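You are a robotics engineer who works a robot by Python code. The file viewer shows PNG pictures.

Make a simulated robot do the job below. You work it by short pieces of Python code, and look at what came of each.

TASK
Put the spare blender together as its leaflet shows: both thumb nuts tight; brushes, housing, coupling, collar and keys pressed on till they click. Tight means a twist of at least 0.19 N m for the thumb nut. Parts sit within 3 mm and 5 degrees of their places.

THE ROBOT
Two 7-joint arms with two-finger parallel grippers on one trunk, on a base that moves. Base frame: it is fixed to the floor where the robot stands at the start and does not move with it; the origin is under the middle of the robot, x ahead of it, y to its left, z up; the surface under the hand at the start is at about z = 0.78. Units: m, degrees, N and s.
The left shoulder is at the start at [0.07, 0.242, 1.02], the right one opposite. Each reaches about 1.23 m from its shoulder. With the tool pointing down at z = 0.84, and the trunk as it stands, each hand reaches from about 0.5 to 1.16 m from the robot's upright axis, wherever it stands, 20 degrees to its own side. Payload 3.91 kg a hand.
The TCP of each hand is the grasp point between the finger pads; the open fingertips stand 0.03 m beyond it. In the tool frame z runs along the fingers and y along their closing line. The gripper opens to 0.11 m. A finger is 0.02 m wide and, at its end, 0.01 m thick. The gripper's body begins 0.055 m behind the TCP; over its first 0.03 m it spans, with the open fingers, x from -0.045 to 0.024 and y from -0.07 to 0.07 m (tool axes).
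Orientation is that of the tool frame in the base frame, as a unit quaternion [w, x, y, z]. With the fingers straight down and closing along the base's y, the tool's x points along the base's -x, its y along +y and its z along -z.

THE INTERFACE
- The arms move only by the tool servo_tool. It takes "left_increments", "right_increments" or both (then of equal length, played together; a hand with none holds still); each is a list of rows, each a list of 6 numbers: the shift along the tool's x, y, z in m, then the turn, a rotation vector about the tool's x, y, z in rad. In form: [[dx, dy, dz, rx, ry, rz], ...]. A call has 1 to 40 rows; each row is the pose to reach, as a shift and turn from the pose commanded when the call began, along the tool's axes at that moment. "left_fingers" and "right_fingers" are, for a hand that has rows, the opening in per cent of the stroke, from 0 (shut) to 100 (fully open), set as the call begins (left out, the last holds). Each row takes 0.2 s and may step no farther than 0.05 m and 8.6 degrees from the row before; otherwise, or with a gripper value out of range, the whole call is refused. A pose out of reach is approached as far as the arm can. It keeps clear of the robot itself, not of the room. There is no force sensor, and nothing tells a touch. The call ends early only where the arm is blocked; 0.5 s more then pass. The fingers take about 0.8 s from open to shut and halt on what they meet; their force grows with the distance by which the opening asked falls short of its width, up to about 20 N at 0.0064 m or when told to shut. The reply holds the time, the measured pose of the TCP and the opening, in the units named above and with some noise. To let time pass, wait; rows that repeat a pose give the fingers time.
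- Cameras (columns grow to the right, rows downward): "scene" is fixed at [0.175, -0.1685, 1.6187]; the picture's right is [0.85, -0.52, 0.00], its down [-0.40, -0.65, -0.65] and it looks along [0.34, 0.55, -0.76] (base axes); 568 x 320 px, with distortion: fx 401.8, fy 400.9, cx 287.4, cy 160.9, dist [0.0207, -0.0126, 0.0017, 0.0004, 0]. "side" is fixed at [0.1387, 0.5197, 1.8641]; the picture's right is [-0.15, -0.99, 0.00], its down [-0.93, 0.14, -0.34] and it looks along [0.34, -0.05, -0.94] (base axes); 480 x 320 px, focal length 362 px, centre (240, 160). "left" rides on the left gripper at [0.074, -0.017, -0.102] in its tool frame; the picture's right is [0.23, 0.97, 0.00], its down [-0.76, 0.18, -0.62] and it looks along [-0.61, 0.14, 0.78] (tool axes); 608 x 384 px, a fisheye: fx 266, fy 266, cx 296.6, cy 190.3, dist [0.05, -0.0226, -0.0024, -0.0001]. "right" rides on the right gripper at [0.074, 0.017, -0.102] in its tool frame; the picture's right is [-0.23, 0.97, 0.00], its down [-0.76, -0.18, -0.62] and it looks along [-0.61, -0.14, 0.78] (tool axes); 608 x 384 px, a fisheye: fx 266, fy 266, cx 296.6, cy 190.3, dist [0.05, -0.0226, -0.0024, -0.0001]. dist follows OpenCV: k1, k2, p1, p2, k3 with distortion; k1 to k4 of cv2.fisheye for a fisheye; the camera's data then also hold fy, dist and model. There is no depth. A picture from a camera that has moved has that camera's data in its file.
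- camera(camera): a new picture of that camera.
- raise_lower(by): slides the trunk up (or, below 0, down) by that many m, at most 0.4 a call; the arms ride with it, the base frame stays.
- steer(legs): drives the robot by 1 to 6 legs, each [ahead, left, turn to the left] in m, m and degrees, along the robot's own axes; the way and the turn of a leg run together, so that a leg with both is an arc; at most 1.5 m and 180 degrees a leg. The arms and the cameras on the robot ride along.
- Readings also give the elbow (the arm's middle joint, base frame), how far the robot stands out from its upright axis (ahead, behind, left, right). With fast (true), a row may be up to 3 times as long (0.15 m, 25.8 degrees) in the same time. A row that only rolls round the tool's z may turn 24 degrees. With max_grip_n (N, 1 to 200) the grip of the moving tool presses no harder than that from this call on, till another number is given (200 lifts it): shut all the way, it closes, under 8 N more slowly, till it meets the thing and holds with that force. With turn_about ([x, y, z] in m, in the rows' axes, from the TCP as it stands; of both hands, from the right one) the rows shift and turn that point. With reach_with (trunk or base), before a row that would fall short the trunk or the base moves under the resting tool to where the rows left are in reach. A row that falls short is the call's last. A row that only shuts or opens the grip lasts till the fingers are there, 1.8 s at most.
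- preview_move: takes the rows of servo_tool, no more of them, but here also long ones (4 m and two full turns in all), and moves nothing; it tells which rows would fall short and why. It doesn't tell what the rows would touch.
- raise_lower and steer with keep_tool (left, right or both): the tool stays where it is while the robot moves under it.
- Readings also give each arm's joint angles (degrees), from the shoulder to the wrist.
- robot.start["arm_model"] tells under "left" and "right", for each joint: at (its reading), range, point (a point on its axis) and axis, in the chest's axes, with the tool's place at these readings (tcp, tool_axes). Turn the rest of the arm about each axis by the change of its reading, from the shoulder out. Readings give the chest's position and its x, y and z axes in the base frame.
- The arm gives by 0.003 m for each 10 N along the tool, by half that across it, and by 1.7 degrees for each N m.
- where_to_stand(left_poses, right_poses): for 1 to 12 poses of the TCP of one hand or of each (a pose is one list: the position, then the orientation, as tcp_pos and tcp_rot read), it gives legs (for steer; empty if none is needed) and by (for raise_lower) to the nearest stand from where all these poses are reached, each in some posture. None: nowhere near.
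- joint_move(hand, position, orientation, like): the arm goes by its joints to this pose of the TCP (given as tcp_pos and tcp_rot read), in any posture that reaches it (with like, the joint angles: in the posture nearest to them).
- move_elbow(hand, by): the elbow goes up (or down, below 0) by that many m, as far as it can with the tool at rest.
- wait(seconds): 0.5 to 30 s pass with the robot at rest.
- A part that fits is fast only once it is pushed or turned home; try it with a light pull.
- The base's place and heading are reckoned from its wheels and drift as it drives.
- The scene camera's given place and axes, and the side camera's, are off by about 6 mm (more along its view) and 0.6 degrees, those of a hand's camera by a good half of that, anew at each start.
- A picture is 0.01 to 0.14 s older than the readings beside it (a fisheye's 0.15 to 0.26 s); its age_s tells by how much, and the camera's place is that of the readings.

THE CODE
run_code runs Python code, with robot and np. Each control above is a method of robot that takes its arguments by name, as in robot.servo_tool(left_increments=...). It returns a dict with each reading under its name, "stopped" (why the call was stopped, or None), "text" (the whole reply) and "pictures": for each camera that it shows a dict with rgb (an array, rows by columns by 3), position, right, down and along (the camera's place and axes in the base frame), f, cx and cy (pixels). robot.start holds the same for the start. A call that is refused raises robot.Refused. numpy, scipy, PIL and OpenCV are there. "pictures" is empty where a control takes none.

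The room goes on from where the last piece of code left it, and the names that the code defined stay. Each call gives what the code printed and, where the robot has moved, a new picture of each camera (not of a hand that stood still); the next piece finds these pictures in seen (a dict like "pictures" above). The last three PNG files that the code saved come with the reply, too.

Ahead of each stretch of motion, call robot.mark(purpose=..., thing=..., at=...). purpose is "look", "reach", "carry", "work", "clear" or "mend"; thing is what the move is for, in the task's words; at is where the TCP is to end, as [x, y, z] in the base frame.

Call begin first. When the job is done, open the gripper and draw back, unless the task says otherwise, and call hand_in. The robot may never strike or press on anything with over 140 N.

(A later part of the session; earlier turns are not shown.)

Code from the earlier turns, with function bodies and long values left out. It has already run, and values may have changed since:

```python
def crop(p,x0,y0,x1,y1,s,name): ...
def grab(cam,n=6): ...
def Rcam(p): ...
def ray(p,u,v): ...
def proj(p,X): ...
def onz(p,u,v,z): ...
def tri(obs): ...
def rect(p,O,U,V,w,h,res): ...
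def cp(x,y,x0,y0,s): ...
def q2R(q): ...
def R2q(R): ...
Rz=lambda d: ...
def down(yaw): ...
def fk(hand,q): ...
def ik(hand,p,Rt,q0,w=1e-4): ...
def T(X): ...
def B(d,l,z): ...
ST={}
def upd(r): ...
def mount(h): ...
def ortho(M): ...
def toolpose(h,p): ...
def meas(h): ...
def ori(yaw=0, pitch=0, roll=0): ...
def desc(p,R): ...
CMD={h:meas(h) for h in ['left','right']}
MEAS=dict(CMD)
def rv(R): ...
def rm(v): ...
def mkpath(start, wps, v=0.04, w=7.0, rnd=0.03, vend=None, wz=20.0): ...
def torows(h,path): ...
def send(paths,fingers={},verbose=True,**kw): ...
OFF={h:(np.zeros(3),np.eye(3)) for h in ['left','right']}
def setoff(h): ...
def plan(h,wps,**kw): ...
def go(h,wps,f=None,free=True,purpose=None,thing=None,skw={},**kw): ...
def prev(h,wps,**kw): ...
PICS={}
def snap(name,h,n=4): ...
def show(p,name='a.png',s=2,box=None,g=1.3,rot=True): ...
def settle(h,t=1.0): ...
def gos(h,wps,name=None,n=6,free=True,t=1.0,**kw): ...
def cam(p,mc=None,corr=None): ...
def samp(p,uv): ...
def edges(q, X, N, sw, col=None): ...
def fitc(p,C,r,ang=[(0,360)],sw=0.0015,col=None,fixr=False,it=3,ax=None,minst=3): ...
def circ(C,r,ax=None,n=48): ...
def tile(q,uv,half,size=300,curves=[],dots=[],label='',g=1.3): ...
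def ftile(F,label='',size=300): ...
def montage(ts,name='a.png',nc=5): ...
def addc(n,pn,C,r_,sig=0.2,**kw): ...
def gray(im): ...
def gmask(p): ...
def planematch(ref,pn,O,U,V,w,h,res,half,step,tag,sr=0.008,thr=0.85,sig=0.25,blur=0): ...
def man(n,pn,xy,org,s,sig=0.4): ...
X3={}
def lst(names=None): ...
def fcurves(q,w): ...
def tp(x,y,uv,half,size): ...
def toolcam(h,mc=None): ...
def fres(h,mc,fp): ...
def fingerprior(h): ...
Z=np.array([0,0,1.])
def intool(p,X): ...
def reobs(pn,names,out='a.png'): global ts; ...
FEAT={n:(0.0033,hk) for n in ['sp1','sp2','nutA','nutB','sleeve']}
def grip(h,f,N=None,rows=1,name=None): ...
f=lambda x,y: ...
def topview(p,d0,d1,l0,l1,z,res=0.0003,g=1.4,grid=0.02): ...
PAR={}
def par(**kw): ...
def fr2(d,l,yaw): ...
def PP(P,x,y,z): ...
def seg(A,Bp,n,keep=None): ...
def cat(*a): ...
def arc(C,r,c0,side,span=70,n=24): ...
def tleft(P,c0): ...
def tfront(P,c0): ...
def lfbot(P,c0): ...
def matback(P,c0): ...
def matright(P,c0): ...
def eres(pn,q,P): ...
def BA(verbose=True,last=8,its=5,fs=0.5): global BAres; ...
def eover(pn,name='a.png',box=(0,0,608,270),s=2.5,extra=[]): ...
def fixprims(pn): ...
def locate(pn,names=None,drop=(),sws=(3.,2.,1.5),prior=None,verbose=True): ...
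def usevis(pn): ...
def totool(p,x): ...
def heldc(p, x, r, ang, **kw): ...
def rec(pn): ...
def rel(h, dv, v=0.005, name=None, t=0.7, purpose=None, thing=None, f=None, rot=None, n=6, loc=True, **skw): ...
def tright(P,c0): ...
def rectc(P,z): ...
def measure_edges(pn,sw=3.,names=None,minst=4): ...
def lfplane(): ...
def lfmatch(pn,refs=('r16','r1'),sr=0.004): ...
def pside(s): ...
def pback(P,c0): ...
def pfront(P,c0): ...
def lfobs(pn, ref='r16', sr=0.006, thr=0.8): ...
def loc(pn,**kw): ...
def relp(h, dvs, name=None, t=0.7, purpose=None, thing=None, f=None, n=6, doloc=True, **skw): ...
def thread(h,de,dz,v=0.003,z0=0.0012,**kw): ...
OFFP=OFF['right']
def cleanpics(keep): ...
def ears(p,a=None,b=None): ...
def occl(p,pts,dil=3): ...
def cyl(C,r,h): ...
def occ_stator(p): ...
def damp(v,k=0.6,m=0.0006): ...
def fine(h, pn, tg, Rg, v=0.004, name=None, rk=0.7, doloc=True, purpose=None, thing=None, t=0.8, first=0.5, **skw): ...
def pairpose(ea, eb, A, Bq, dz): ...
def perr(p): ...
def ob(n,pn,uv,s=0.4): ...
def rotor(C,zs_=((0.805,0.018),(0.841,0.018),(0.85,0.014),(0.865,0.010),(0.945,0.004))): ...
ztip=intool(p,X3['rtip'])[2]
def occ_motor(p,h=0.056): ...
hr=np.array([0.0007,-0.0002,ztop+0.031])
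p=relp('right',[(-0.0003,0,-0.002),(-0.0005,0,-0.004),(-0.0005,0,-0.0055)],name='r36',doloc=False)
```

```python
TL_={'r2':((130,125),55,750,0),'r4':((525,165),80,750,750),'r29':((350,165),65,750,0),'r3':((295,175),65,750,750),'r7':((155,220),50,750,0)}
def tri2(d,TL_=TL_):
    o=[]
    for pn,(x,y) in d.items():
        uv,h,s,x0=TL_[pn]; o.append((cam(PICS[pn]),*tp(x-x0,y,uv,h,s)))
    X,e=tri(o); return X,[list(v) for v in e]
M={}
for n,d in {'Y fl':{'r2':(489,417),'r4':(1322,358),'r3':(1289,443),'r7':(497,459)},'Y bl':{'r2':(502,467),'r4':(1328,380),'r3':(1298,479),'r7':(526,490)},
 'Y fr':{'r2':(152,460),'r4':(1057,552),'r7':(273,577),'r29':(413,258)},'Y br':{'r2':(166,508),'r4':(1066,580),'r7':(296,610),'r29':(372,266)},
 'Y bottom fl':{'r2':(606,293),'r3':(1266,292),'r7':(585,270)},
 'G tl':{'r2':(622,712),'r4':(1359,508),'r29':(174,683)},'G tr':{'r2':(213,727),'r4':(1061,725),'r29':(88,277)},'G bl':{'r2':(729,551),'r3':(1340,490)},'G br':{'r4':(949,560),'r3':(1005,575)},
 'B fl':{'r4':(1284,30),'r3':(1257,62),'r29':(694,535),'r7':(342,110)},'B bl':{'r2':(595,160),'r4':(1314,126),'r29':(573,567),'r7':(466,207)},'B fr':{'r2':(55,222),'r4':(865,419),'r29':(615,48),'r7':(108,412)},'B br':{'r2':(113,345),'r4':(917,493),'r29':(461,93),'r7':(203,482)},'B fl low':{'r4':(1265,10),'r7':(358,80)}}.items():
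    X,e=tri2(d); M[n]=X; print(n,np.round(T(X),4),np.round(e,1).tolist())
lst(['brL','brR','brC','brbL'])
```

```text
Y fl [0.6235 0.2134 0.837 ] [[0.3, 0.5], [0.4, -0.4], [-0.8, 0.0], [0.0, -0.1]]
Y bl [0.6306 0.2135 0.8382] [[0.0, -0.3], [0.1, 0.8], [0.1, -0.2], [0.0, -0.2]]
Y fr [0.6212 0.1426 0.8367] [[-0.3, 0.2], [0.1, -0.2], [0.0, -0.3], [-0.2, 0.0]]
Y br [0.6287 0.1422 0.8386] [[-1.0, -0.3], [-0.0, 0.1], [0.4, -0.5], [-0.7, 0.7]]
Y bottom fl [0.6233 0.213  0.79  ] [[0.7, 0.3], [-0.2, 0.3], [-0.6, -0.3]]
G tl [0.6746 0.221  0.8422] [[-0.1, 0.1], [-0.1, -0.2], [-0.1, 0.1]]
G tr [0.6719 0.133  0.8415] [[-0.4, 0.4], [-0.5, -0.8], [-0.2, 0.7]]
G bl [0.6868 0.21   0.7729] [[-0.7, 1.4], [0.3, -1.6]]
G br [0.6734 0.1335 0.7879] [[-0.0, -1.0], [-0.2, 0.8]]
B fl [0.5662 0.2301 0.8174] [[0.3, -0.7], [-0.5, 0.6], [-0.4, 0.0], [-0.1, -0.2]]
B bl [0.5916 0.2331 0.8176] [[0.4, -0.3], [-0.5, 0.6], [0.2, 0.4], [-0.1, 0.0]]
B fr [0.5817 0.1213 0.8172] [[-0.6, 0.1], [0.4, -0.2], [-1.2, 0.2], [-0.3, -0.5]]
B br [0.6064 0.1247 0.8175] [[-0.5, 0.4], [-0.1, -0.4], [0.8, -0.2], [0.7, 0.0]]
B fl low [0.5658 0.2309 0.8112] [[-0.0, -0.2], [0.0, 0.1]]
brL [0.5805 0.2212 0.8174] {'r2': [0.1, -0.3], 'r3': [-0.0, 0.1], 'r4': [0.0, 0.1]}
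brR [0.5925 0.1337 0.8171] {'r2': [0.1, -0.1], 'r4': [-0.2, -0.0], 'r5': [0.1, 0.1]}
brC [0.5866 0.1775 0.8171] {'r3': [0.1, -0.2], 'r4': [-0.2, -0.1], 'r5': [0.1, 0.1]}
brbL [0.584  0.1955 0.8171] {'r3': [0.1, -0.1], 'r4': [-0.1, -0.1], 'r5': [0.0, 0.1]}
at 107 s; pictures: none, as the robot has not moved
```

```python
g0=cam(PICS['r36'])['tool2'][0]
robot.mark(purpose='clear',thing='rotor',at=[round(float(x),4) for x in g0+Z*0.07])
p=relp('right',[(0,0,0.0015),(0,0,0.003),(0,0,0.0035),(0,0,0.004)],name='r37',doloc=False,f=26.5)
occ_motor(p); loc('r37'); t0=tile(cam(p),(293,155),80,750,[circ(PP(PAR,0,0,0.1416),0.004),circ(PP(PAR,0,0,0.068),0.010)],g=1.5)
BC=(X3['brL']+X3['brR'])/2; dv=T(X3['brL']-X3['brR']); yb=np.degrees(np.arctan2(dv[1],dv[0])); print(T(BC),yb)
g=BC+Z*0.0225+B(-0.0008,0,0)
OFF['right']=(B(-0.003,0.0012,0.0022),OFFP[1])
p=gos('right',[(g0+Z*0.08,ori(90),0.025),(B(0.58,0.29,0.98),ori(93)),(g+Z*0.07,ori(yb)),(g+Z*0.036,ori(yb),0.012)],'r38',purpose='reach',thing='bridge')
reobs('r38',['sleeve','brR','brC','brbL','nutA','bshL'],'b.png'); loc('r38')
print(intool(p,X3['brR']),intool(p,X3['brL']))
montage([t0,tile(cam(p),(293,140),110,750,[circ(X3['brR'],0.0033),circ(X3['brL'],0.0033)],g=1.5)])
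```

```text
right t 108.5 d 0.5755 l 0.3783 z 0.9040 yaw 89.94 pitch -0.06 roll 0.13 w 0.0288 off [-2.7  0.6  1.5]
r37 vision: d 0.5751 l 0.3782 z 0.9039 yaw 89.95 pitch -0.02 roll 0.14 corr [-0.43 -0.09 -0.09] [0.03 0.01 0.01] sd [0.16 0.17 0.11] med 0.07 n 129
   true-cmd [-3.15  0.5   1.36] [-0.28 -0.17  0.02] [80.6, 22.7, -92.6, 108.8, 79.6, -86.7, -4.4]
[0.58647238 0.1774387  0.81726518] 97.8350556260436
right t 112.6 d 0.5856 l 0.1775 z 0.8774 yaw 97.66 pitch 0.26 roll 0.20 w 0.0288 | err mm [-0.11  0.06  1.61] deg [ 0.23  0.24 -0.18] off [-3.1  1.3  3.8] q [ 79  43 -94 116  78 -83 -25]
brR r38 [0.5928 0.1332 0.8171] 3.67 0.11 88
brC r38 [0.5865 0.177  0.8171] 4.62 0.09 90
brbL r38 [0.5839 0.1946 0.8171] 5.98 0.05 90
nutA r38 [0.4892 0.2145 0.8004] 3.09 0.16 90
r38 vision: d 0.5855 l 0.1779 z 0.8779 yaw 97.64 pitch 0.34 roll 0.20 corr [-0.08  0.36  0.52] [ 0.09  0.01 -0.01] sd [0.14 0.13 0.16] med 0.09 n 39
   true-cmd [-3.19  1.62  4.32] [-0.05 -0.04 -0.09] [79.2, 43.1, -93.8, 115.7, 78.0, -83.1, -25.2]
[ 0.04504059 -0.00128117  0.06052971] [-0.04320618 -0.00098454  0.06069942]
at 113 s; pictures: scene, right, side, b.png, a.png
```

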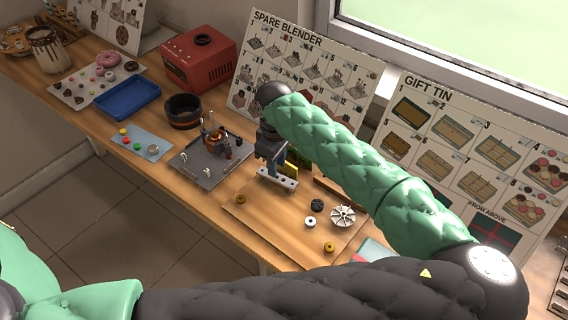

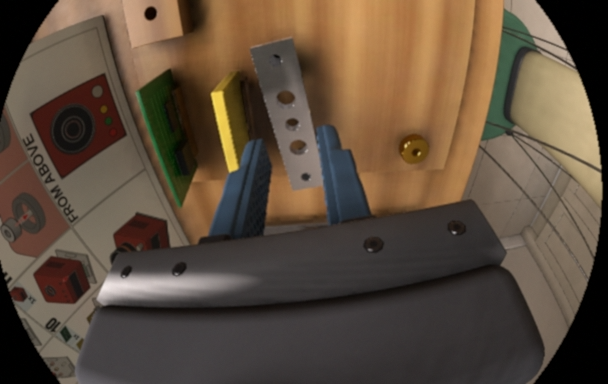

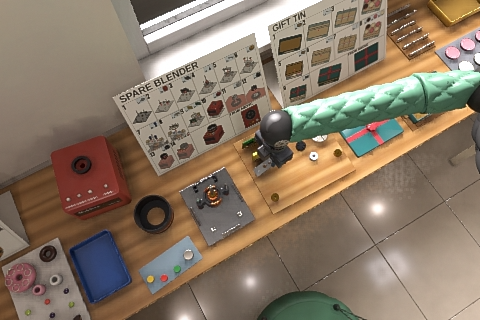

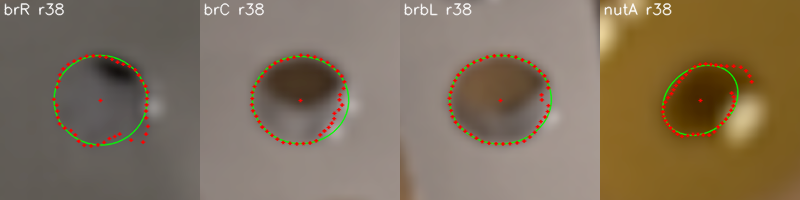

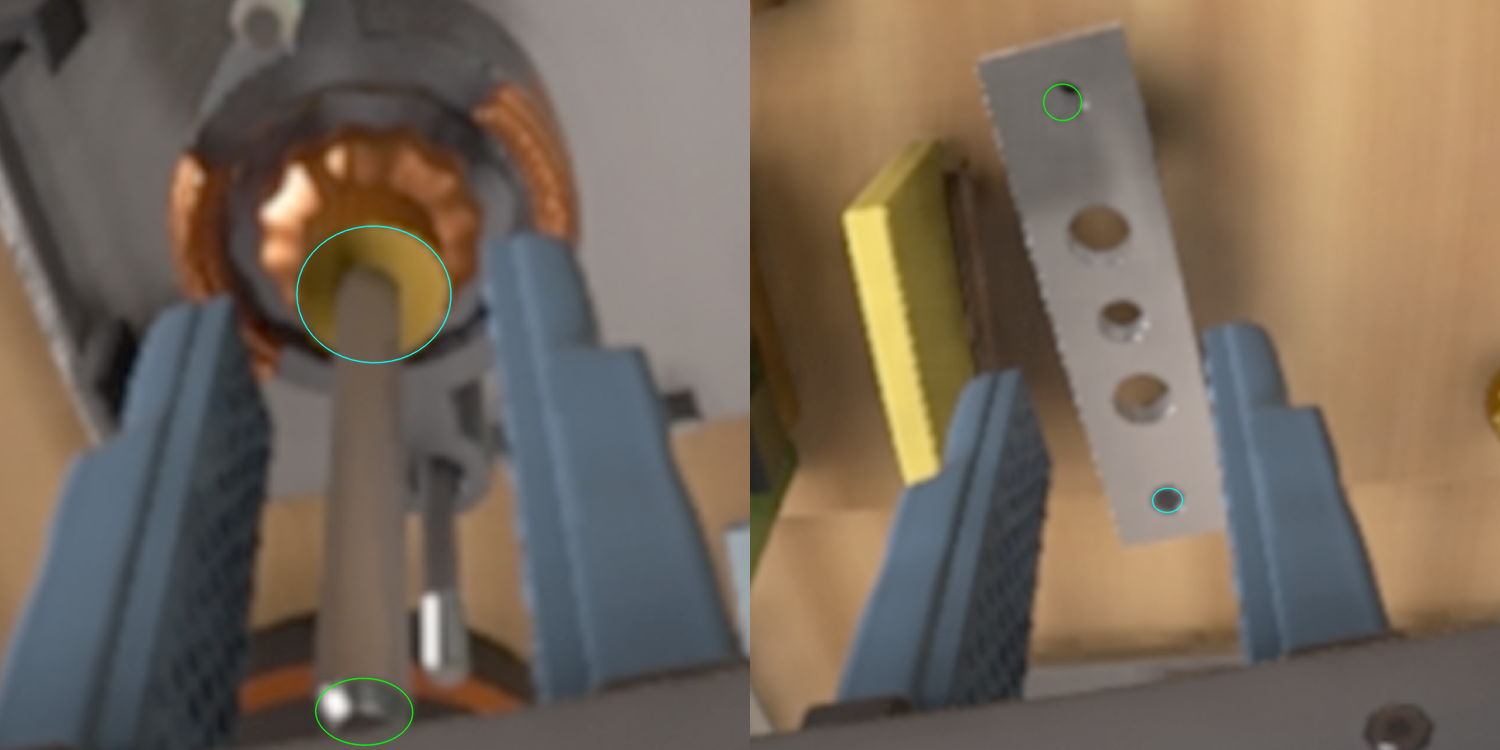

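```python
g=BC+Z*0.0222+B(-0.0005,0,0)
p=fine('right','r38',g,ori(yb),v=0.007,name='r39',purpose='reach',thing='bridge',rk=0.5)
FEAT['nutA']=(0.0123,dict(sw=0.0015,sig=0.4))
reobs('r39',['brR','brC','brbL','nutA'],'b.png'); loc('r39')
print(intool(p,X3['brR']),intool(p,X3['brL']))
show(p,'a.png',4,(120,0,480,250))
```

```text
right t 115.1 w 0.0288
brR r39 [0.5935 0.1344 0.8171] 3.65 0.07 69
brC r39 [0.5876 0.1784 0.8171] 4.51 0.11 87
nutA r39 [0.4901 0.2161 0.8004] 12.23 0.19 88
r39 vision: d 0.5866 l 0.1781 z 0.8376 yaw 97.58 pitch 0.26 roll 0.40 corr [-1.02 -0.65 -0.29] [-0.    0.15  0.09] sd [0.1  0.11 0.14] med 0.10 n 25
   true-cmd [-2.4   2.13  2.42] [-0.    0.27 -0.24] [76.6, 42.6, -94.9, 114.1, 75.1, -81.1, -25.7]
[ 0.04486945 -0.00015487  0.02026903] [-0.04337712  0.00023248  0.02031652]
at 115 s; pictures: scene, right, side, b.png, a.png
```

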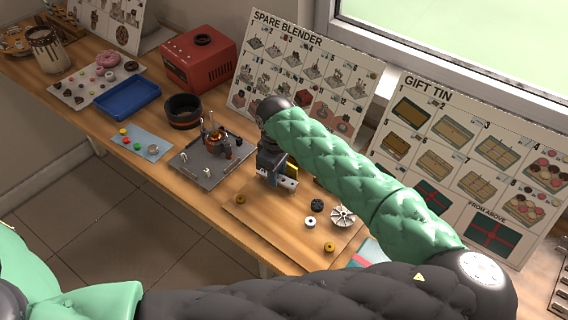

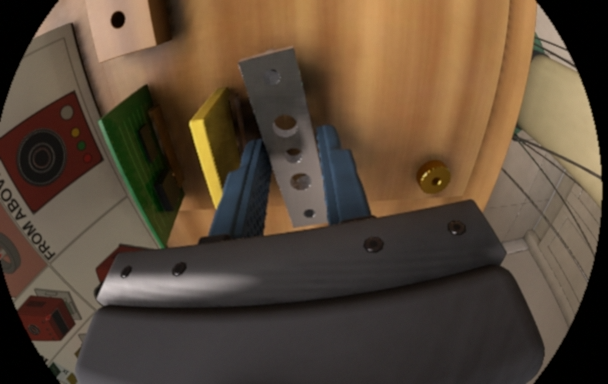

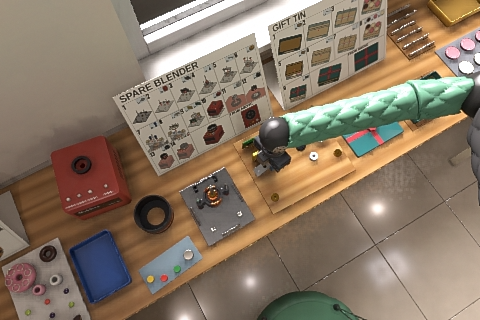

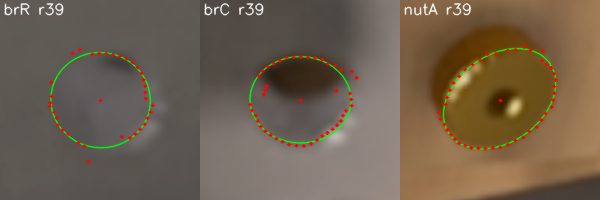

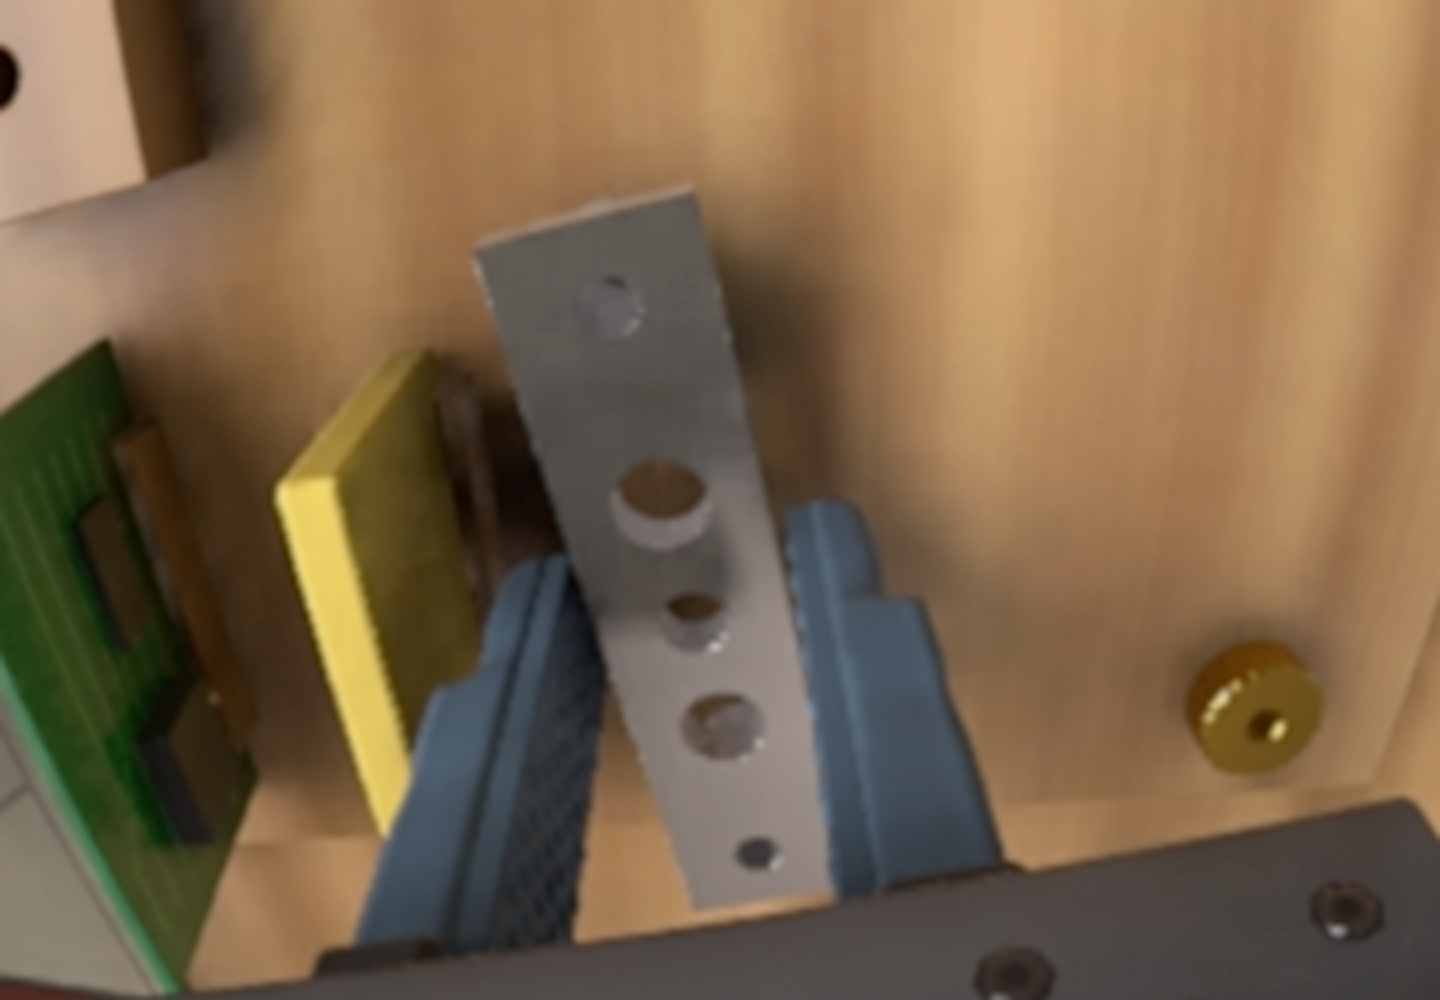

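```python
g0=cam(p)['tool2'][0]; zs=(intool(p,X3['brR'])[2]+intool(p,X3['brL'])[2])/2; xb=(intool(p,X3['brR'])[0]+intool(p,X3['brL'])[0])/2
usevis('r39')
p=grip('right',0,name='r40')
assert 0.02<ST['right_grip_width']<0.028
def holes(p):
    Fs=[heldc(p,[xb+x,0,zs],r_,[(0,360)],sw=0.0012) for x,r_ in[(0.044,0.0035),(0.018,0.006),(0,0.0044),(-0.018,0.006),(-0.044,0.0034)]]
    print([ (np.round(F['x'][:2]*1e3,2).tolist(),round(F['r']*1e3,2)) for F in Fs]); return Fs
Fs=holes(p); t0=[ftile(F,size=250) for F in Fs]
Rg=ori(90.15); tg=PP(PAR,0,0,0.1416)+Z*0.009-Rg@np.array([xb,0,zs+0.007])
OFF['right']=(B(-0.0033,0.0014,0.0024),OFFP[1])
p=gos('right',[(g0+Z*0.065,ori(yb),0.02),(B(0.58,0.27,1.005),ori(92),0.035),(tg+Z*0.032,Rg,0.03),(tg,Rg,0.009)],'r41',purpose='carry',thing='bridge')
def occ_bridge(p): occl(p,[totool(p,[xb+x,y,z]) for x in(-.056,.056) for y in(-.013,.013) for z in(zs,zs+0.03)])
occ_motor(p); occ_bridge(p); loc('r41'); Fs=holes(p); montage(t0+[ftile(F,size=250) for F in Fs],'b.png')
eover('r41','a.png',box=(150,0,450,250),s=4.5,extra=[circ(X3['tipR'],0.003),circ(X3['tipL'],0.003),circ(PP(PAR,0,0,0.1416),0.004)]);
```

```text
right t 116.2 w 0.0256 d 0.5864 l 0.1774 z 0.8385 yaw 97.58 pitch 0.16 roll 0.25
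[([44.23, -0.02], np.float64(3.84)), ([18.37, 0.0], np.float64(6.17)), ([0.68, -0.04], np.float64(4.58)), ([-17.31, -0.08], np.float64(5.93)), ([-42.85, -0.16], np.float64(3.23))]
right t 120.9 d 0.5757 l 0.3767 z 0.9701 yaw 90.24 pitch 0.43 roll 0.08 w 0.0256 | err mm [ 0.25 -2.51 -1.28] deg [0.43 0.08 0.09] off [-3.  -1.1  1.1] q [ 85  23 -90 110  85 -89  -4]
r41 vision: d 0.5749 l 0.3767 z 0.9705 yaw 90.35 pitch 0.33 roll 0.08 corr [-0.89  0.    0.32] [-0.1 -0.   0.1] sd [0.21 0.22 0.14] med 0.08 n 161
   true-cmd [-3.94 -1.11  1.44] [-0.04 -0.2   0.3 ] [84.9, 23.2, -90.0, 110.3, 84.7, -89.2, -4.3]
[([44.52, -0.33], np.float64(3.59)), ([18.82, -0.15], np.float64(6.02)), ([0.89, 0.13], np.float64(4.44)), ([-17.3, -0.01], np.float64(5.89)), ([-43.02, -0.03], np.float64(3.27))]
at 121 s; pictures: scene, right, side, b.png, a.png
```

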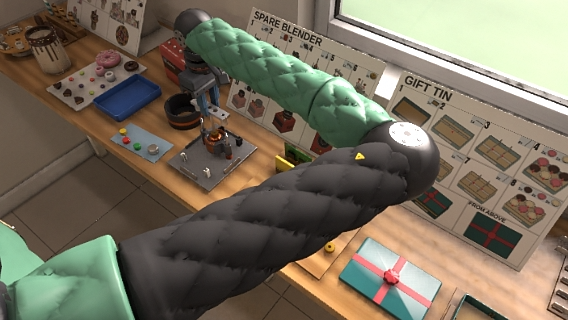

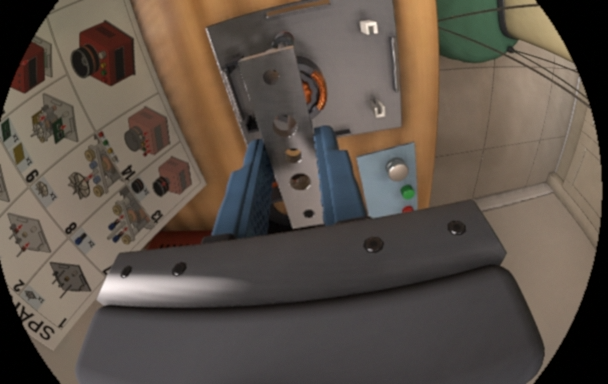

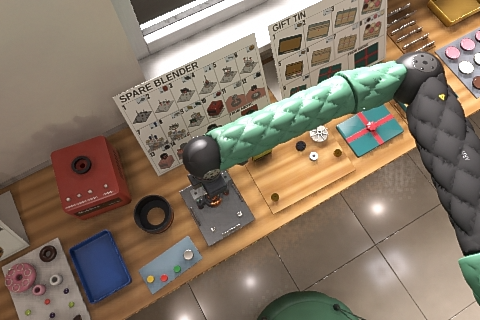

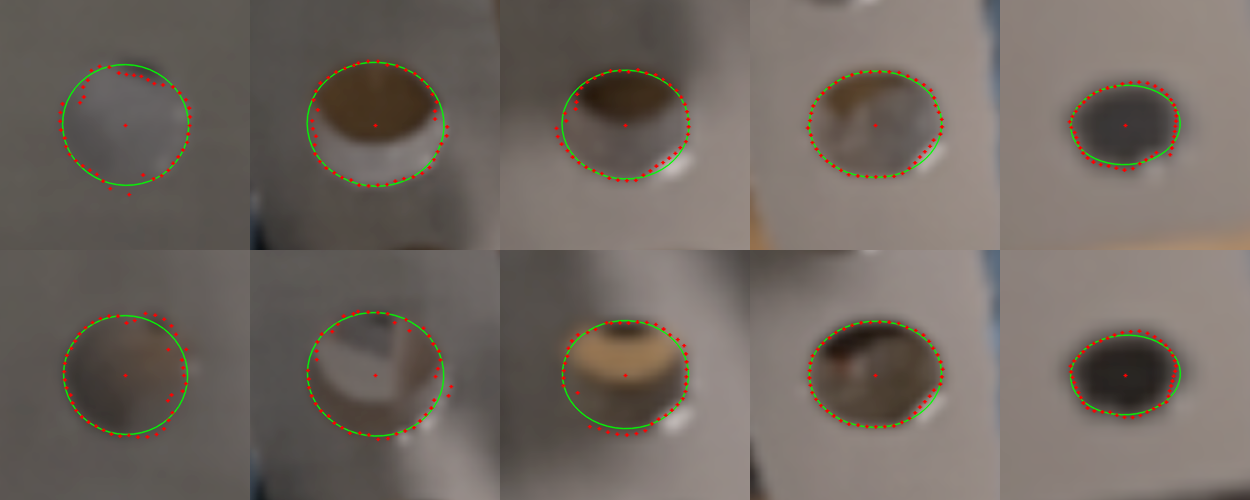

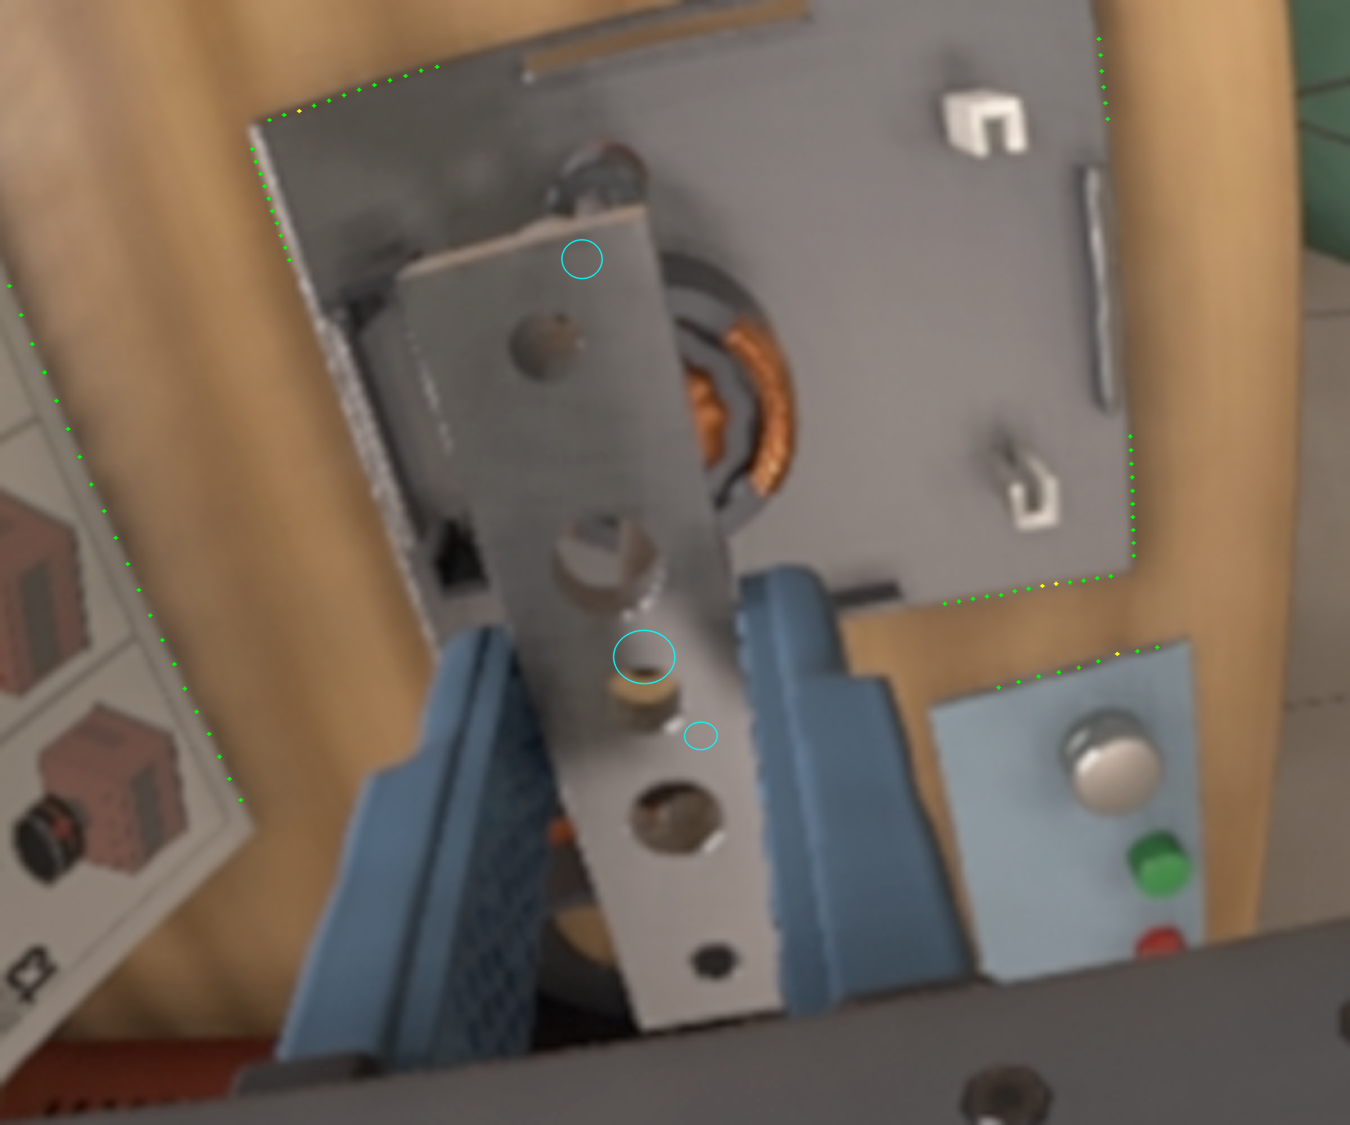

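```python
hb0=np.array([0.0007,-0.00005,zs+0.007]); ea=np.array([0.0446,-0.0001,zs+0.030]); eb=np.array([-0.0432,-0.00005,zs+0.030])
ST_=PP(PAR,0,0,0.1416); Rg=ori(90.15)
p=fine('right','r41',ST_+Z*0.0025-Rg@hb0,Rg,v=0.003,name='r42',purpose='carry',thing='bridge',rk=0.6)
occ_motor(p); occ_bridge(p); loc('r42'); print('shaft',np.round((intool(p,ST_)-hb0)*1e3,2)); a,b=perr(p)
show(p,'a.png',8,(240,90,350,200))
```

```text
right t 122.5 w 0.0256
r42 vision: d 0.5757 l 0.3800 z 0.9658 yaw 89.90 pitch 0.32 roll 0.17 corr [-0.28 -0.26 -0.31] [-0.09 -0.03 -0.  ] sd [0.2  0.22 0.14] med 0.07 n 158
   true-cmd [-3.53  0.27  2.3 ] [ 0.15 -0.07 -0.03] [84.6, 22.8, -90.1, 109.9, 84.3, -89.0, -3.8]
shaft [0.96 0.17 3.35]
R [ 1.23 -0.13 27.15] L [ 1.23  0.24 27.65]
at 123 s; pictures: scene, right, side, a.png
```

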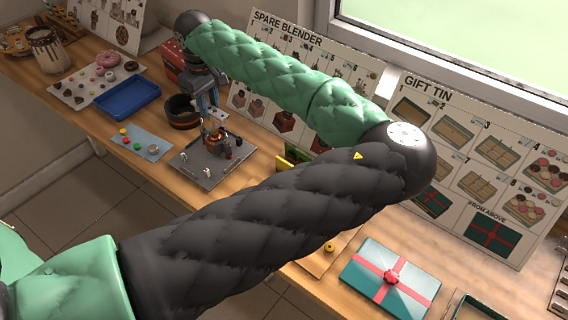

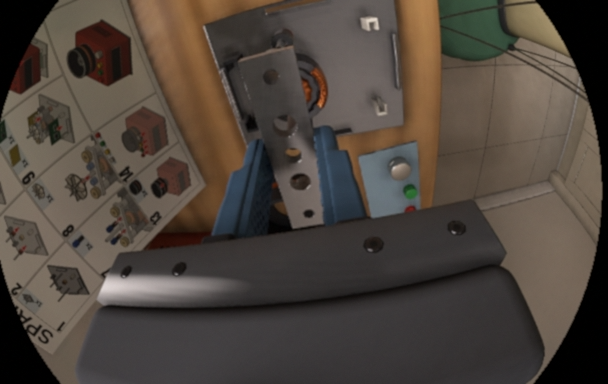

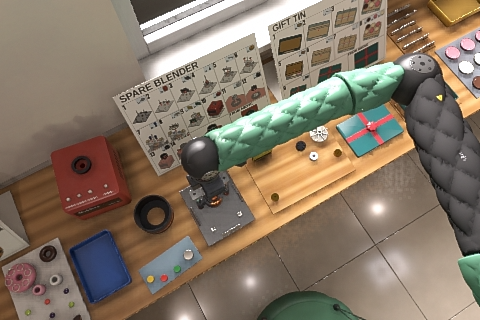

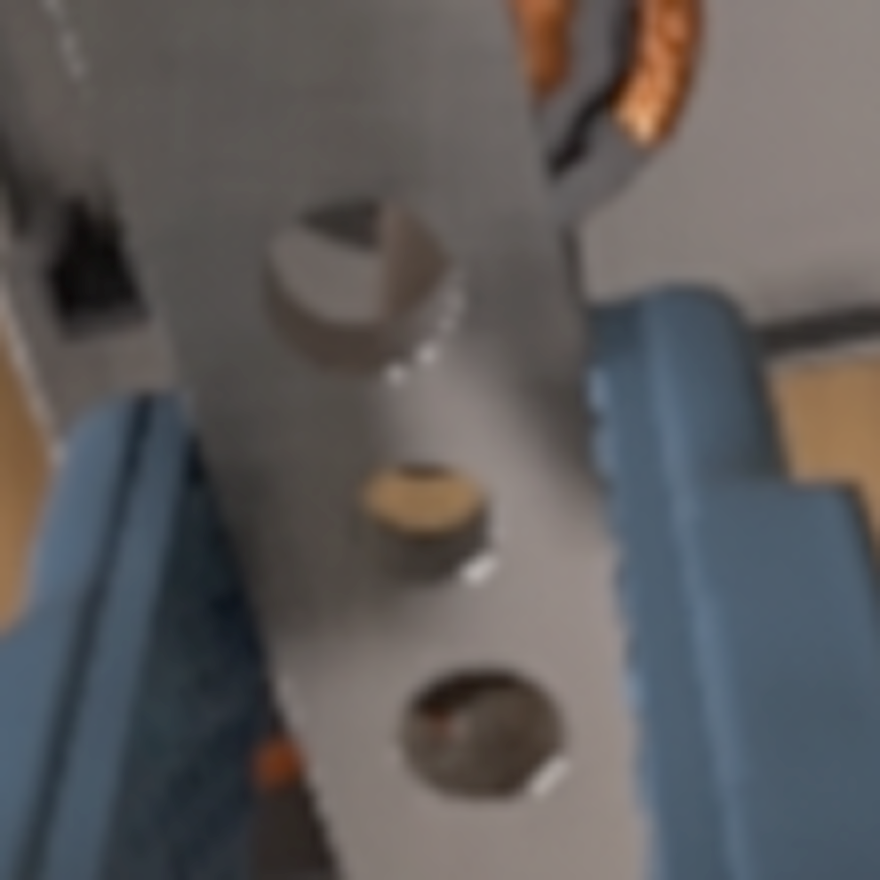

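```python
p=relp('right',[(-0.0001,-0.0005,-0.0006),(-0.0001,-0.0007,-0.0015)]+[(-0.0001,-0.0007,-z) for z in (0.003,0.005,0.0075,0.010,0.013)],name='r43',doloc=False,purpose='carry',thing='bridge')
occ_motor(p); occ_bridge(p); loc('r43'); print('shaft',np.round((intool(p,ST_)-hb0)*1e3,2)); a,b=perr(p)
show(p,'a.png',8,(240,90,350,200))
```

```text
right t 125.0 d 0.5759 l 0.3821 z 0.9518 yaw 89.90 pitch 0.40 roll 0.24 w 0.0256 off [-3.2  3.1  1.4]
r43 vision: d 0.5754 l 0.3808 z 0.9519 yaw 89.87 pitch 0.26 roll 0.18 corr [-0.48 -1.31  0.01] [-0.14 -0.06 -0.03] sd [0.2  0.22 0.14] med 0.10 n 146
   true-cmd [-3.72  1.81  1.39] [ 0.08 -0.05 -0.06] [83.7, 22.7, -90.7, 109.7, 83.3, -88.5, -3.9]
shaft [  1.71  -0.08 -10.57]
R [ 1.92 -0.41 13.29] L [ 1.92  0.   13.68]
at 125 s; pictures: scene, right, side, a.png
```

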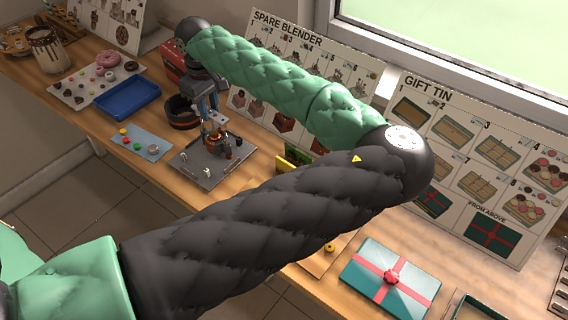

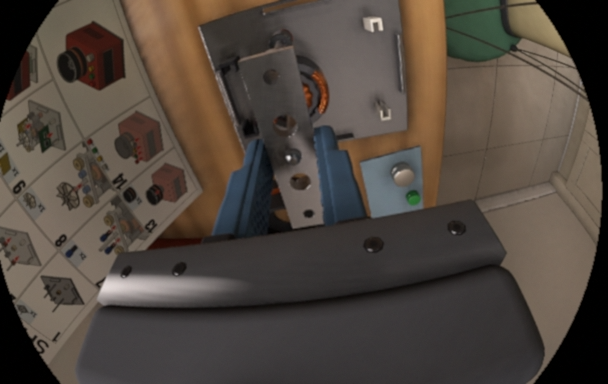

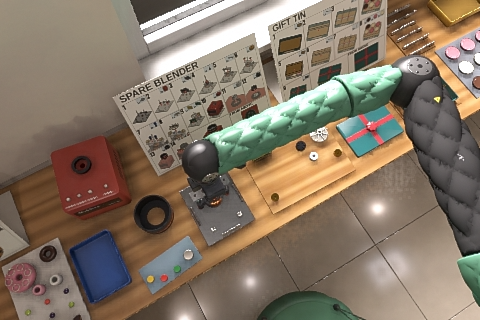

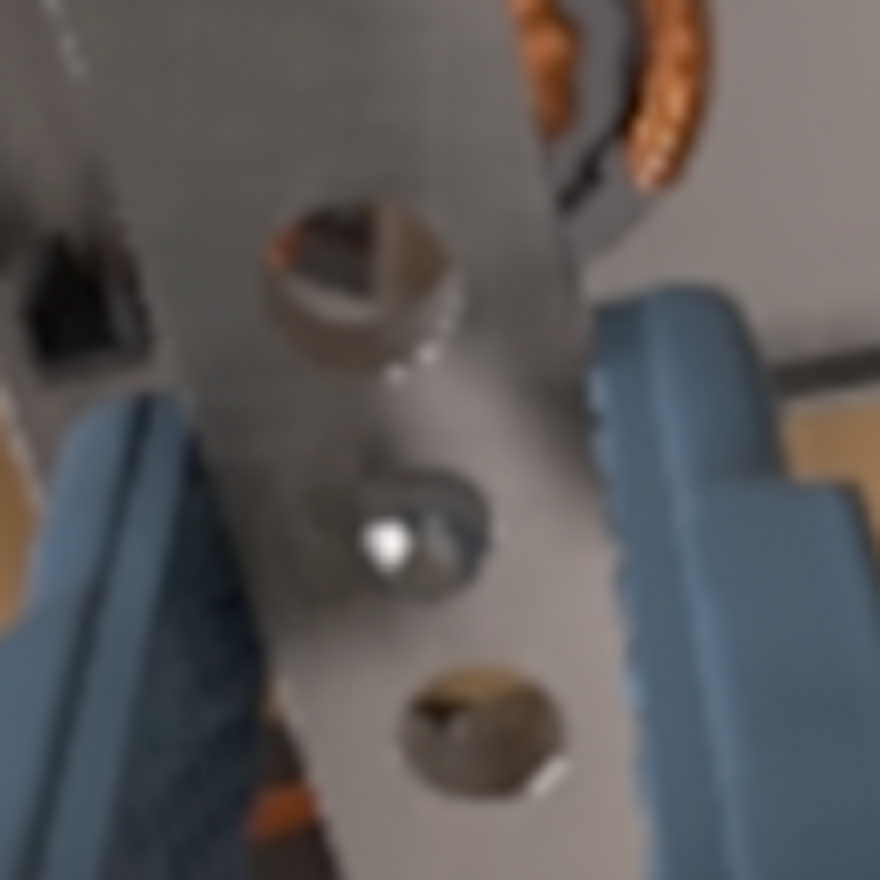

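```python
tg,Rg=pairpose(ea,eb,X3['tipR'],X3['tipL'],0.0022); print(desc(tg,Rg))
p=fine('right','r43',tg+B(0,-0.0003,0),Rg,v=0.003,name='r44',purpose='carry',thing='bridge',rk=0.5)
occ_motor(p); occ_bridge(p); loc('r44'); a,b=perr(p)
if np.hypot(*((a+b)/2)[:2])<0.0008 and abs(a[1]-b[1])<0.0008:
    de=T(cam(p)['tool2'][1]@np.r_[((a+b)/2)[:2],0])*0.7
    p=thread('right',de,0.011,name='r45',doloc=False); occ_motor(p); occ_bridge(p); loc('r45'); a,b=perr(p); Fs=holes(p)
```

```text
d 0.5754 l 0.3792 z 0.9406 yaw 90.14 pitch -0.00 roll 0.00
right t 127.3 w 0.0256
r44 vision: d 0.5760 l 0.3785 z 0.9414 yaw 89.90 pitch -0.22 roll -0.04 corr [-0.98 -0.67 -0.12] [-0.04  0.01  0.01] sd [0.2  0.21 0.13] med 0.08 n 146
   true-cmd [-3.13  0.83  2.19] [-0.26 -0.18 -0.16] [83.2, 22.7, -91.3, 109.6, 82.3, -88.3, -3.9]
R [-0.88  0.44  3.17] L [-0.88  0.81  2.83]
at 127 s; pictures: scene, right, side
```

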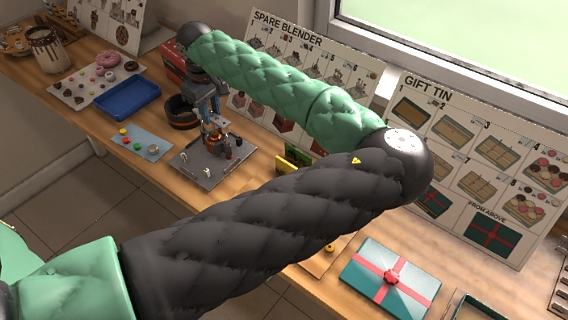

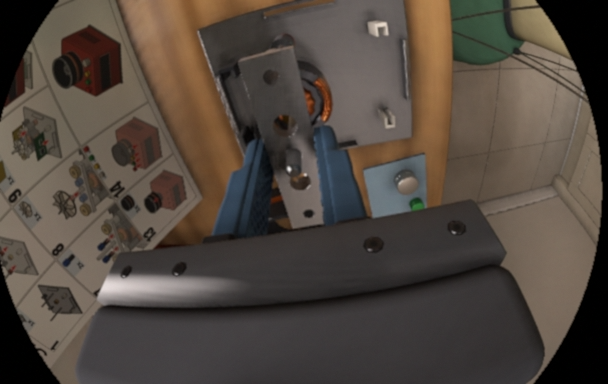

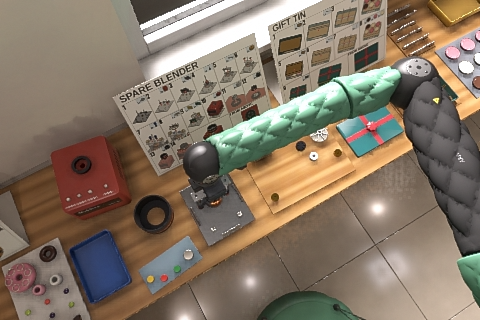

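```python
de=T(cam(p)['tool2'][1]@np.r_[((a+b)/2)[:2],0])*0.7
p=thread('right',de,0.010,v=0.002,name='r45',doloc=False,purpose='carry',thing='bridge'); occ_motor(p); occ_bridge(p); loc('r45'); a,b=perr(p); Fs=holes(p)
```

```text
right t 129.5 d 0.5760 l 0.3790 z 0.9318 yaw 89.87 pitch -0.16 roll -0.06 w 0.0256 off [-2.7  0.8  2.6]
r45 vision: d 0.5755 l 0.3790 z 0.9319 yaw 89.90 pitch -0.17 roll -0.05 corr [-0.48 -0.08  0.12] [-0.02  0.01  0.03] sd [0.18 0.2  0.12] med 0.08 n 145
   true-cmd [-3.17  0.69  2.76] [-0.22 -0.19 -0.16] [82.6, 22.6, -91.7, 109.4, 81.6, -87.9, -3.9]
R [-0.33 -0.04 -6.29] L [-0.33  0.33 -6.56]
[([44.57, -0.36], np.float64(3.51)), ([18.66, -0.16], np.float64(5.92)), ([0.85, -0.05], np.float64(4.64)), ([-16.96, -0.27], np.float64(6.13)), ([-43.06, -0.07], np.float64(3.31))]
at 130 s; pictures: scene, right, side
```

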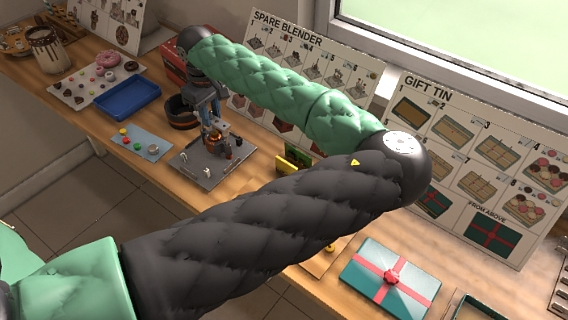

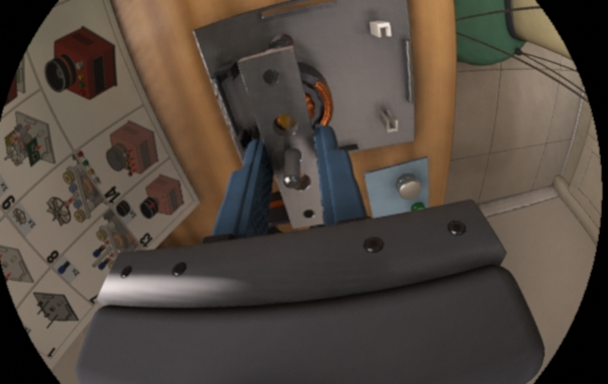

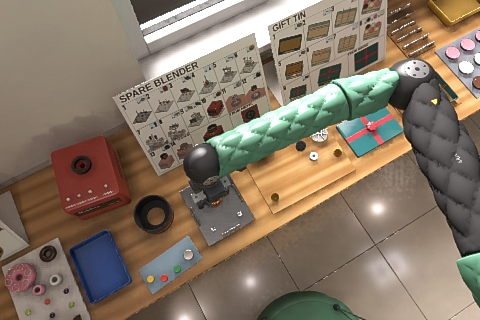

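```python
p0,Rc=CMD['right']
robot.mark(purpose='carry',thing='bridge',at=[round(float(x),4) for x in MEAS['right'][0]-Z*0.037])
send({'right':mkpath(CMD['right'],[(p0+B(-0.0002,0.0002,-0.031),Rc,0.007),(p0+B(-0.0002,0.0002,-0.039),Rc,0.003)])},verbose=False); settle('right',0.7)
p=snap('r46','right',6); occ_motor(p); occ_bridge(p); loc('r46'); a,b=perr(p)
print('bridge top',T(totool(p,[xb,0,zs])))
show(p,'a.png',5,(170,20,420,240))
```

```text
r46 vision: d 0.5756 l 0.3789 z 0.8938 yaw 89.92 pitch 0.04 roll 0.09 corr [-0.74 -0.49  0.41] [-0.04  0.01  0.03] sd [0.16 0.17 0.1 ] med 0.06 n 124
   true-cmd [-2.93  0.38  3.61] [-0.   -0.05 -0.14] [80.1, 22.4, -93.4, 108.3, 78.8, -85.9, -4.5]
R [-3.000e-01 -3.000e-02 -4.461e+01] L [ -0.31   0.3  -44.54]
bridge top [0.57553525 0.37812089 0.87349118]
at 132 s; pictures: scene, right, side, a.png
```

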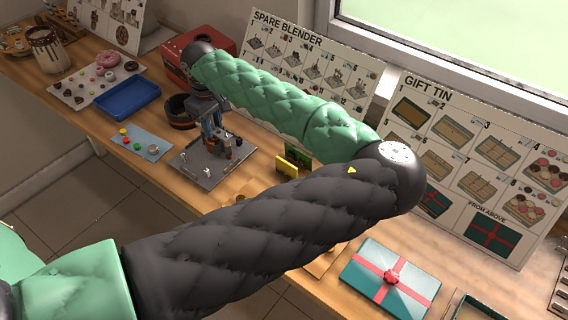

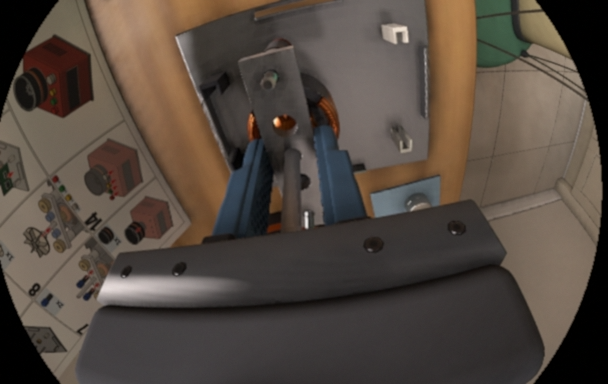

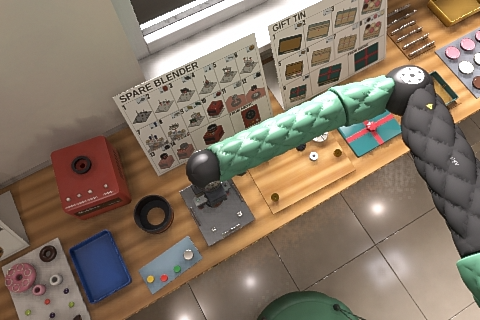

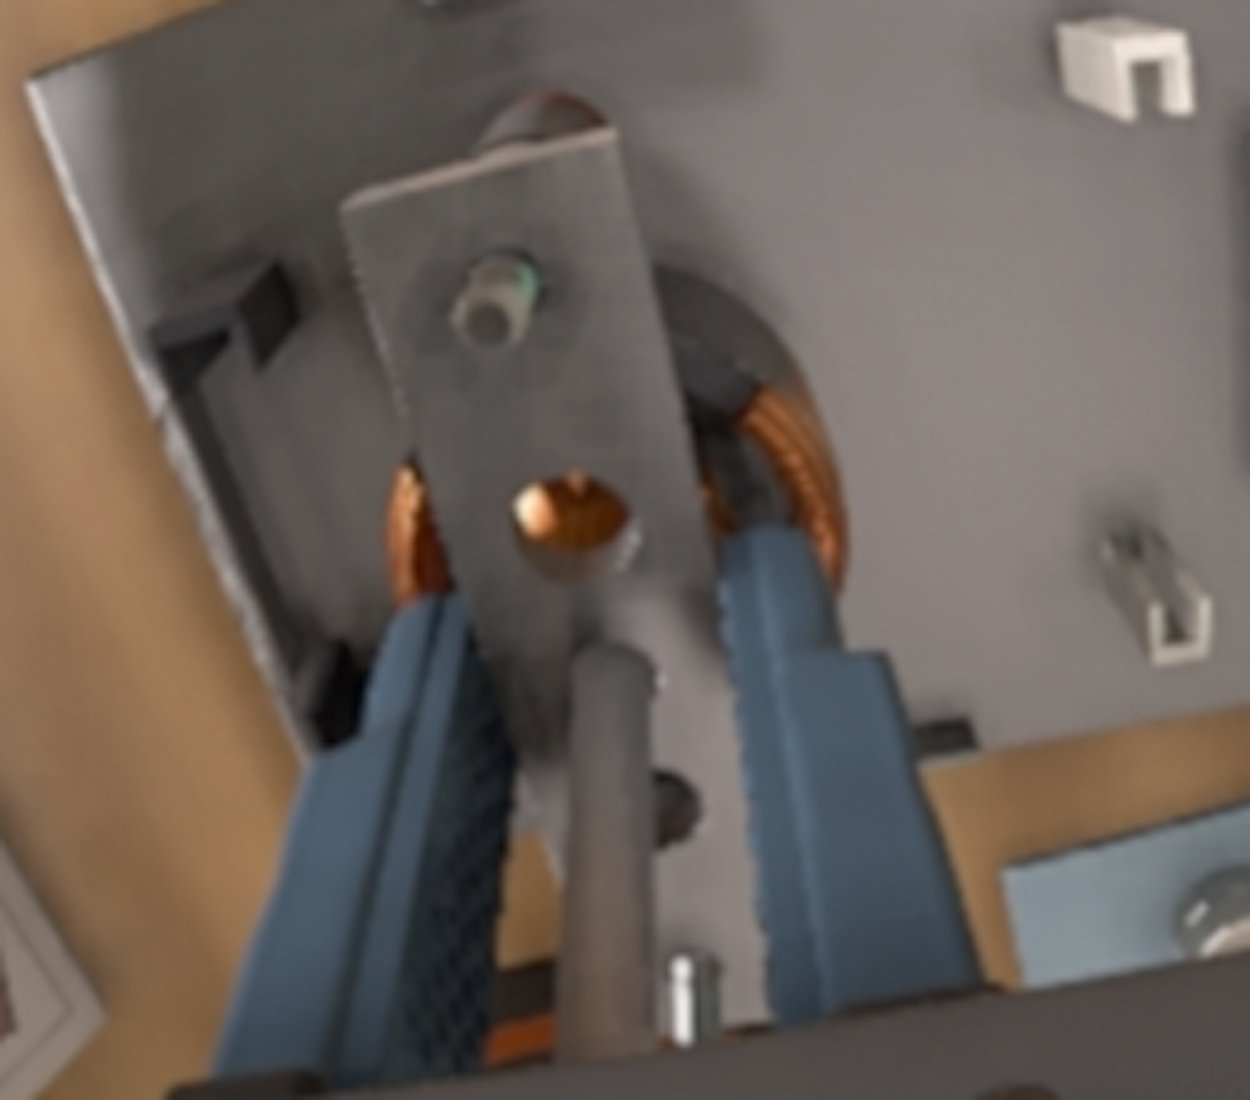

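```python
g0=cam(p)['tool2'][0]
robot.mark(purpose='clear',thing='bridge',at=[round(float(x),4) for x in g0+Z*0.075])
p=relp('right',[(0,0,0.0005),(0,0,0.001),(0,0,0.0015),(0,0,0.0015)],name='r47',doloc=False,f=34)
occ_motor(p); occ_bridge(p); loc('r47'); Fs=holes(p); BH=[F['C'] for F in Fs]; print([np.round(T(c),4) for c in BH])
F=fitc(p,X3['tipR'],0.0019,sw=0.0008); print('tip',T(F['C']),F['r'])
t0=tile(cam(p),(293,135),100,700,[circ(X3['tipR'],0.003)],g=1.5)
g=X3['nutA']+Z*0.0195
OFF['right']=(B(-0.003,0.0012,0.0022),OFFP[1])
p=gos('right',[(g0+Z*0.08,ori(90),0.025),(B(0.55,0.31,0.975),ori(108)),(g+Z*0.06,ori(165)),(g+Z*0.022,ori(170),0.012)],'r48',purpose='reach',thing='thumb nut',w=8)
reobs('r48',['nutA','sleeve','nutB'],'b.png'); loc('r48')
print(intool(p,X3['nutA']))
montage([t0]); eover('r48','c.png');
```

```text
right t 134.3 d 0.5763 l 0.3800 z 0.8934 yaw 89.81 pitch 0.01 roll 0.15 w 0.0379 off [-2.2  1.5  1.7]
r47 vision: d 0.5755 l 0.3793 z 0.8933 yaw 89.91 pitch -0.03 roll 0.15 corr [-0.77 -0.66 -0.12] [-0.04  0.    0.1 ] sd [0.15 0.16 0.1 ] med 0.05 n 114
   true-cmd [-3.    0.84  1.58] [-0.08  0.01 -0.15] [80.1, 22.4, -93.4, 108.3, 78.8, -85.9, -4.4]
[([45.2, -0.51], np.float64(3.18)), ([18.64, -0.2], np.float64(5.98)), ([0.79, -0.07], np.float64(4.6)), ([-17.34, -0.25], np.float64(5.99)), ([-42.78, 0.21], np.float64(3.2))]
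[array([0.5759, 0.3341, 0.873 ]), array([0.5756, 0.3607, 0.873 ]), array([0.5755, 0.3785, 0.873 ]), array([0.5757, 0.3966, 0.8729]), array([0.5753, 0.4221, 0.8729])]
tip [0.57561337 0.33392871 0.88806778] 0.0017886908314403034
right t 139.2 d 0.4877 l 0.2147 z 0.8416 yaw 169.72 pitch 0.37 roll 0.01 w 0.0379 | err mm [-1.01 -0.53 -0.34] deg [ 0.06  0.37 -0.28] off [-4.   0.7  1.9] q [  79   41 -101  125   72  -80  -85]
nutA r48 [0.4879 0.2159 0.8004] 12.02 0.2 90
r48 vision: d 0.4878 l 0.2148 z 0.8409 yaw 169.67 pitch 0.45 roll -0.01 corr [ 0.14  0.13 -0.68] [ 0.04  0.07 -0.05] sd [0.29 0.15 0.31] med 0.38 n 122
   true-cmd [-3.86  0.8   1.18] [-0.28  0.16 -0.22] [78.8, 41.4, -100.6, 125.1, 72.4, -80.1, -84.8]
[ 0.00109381 -0.00053939  0.0404743 ]
at 139 s; pictures: scene, right, side, b.png, a.png, c.png
```

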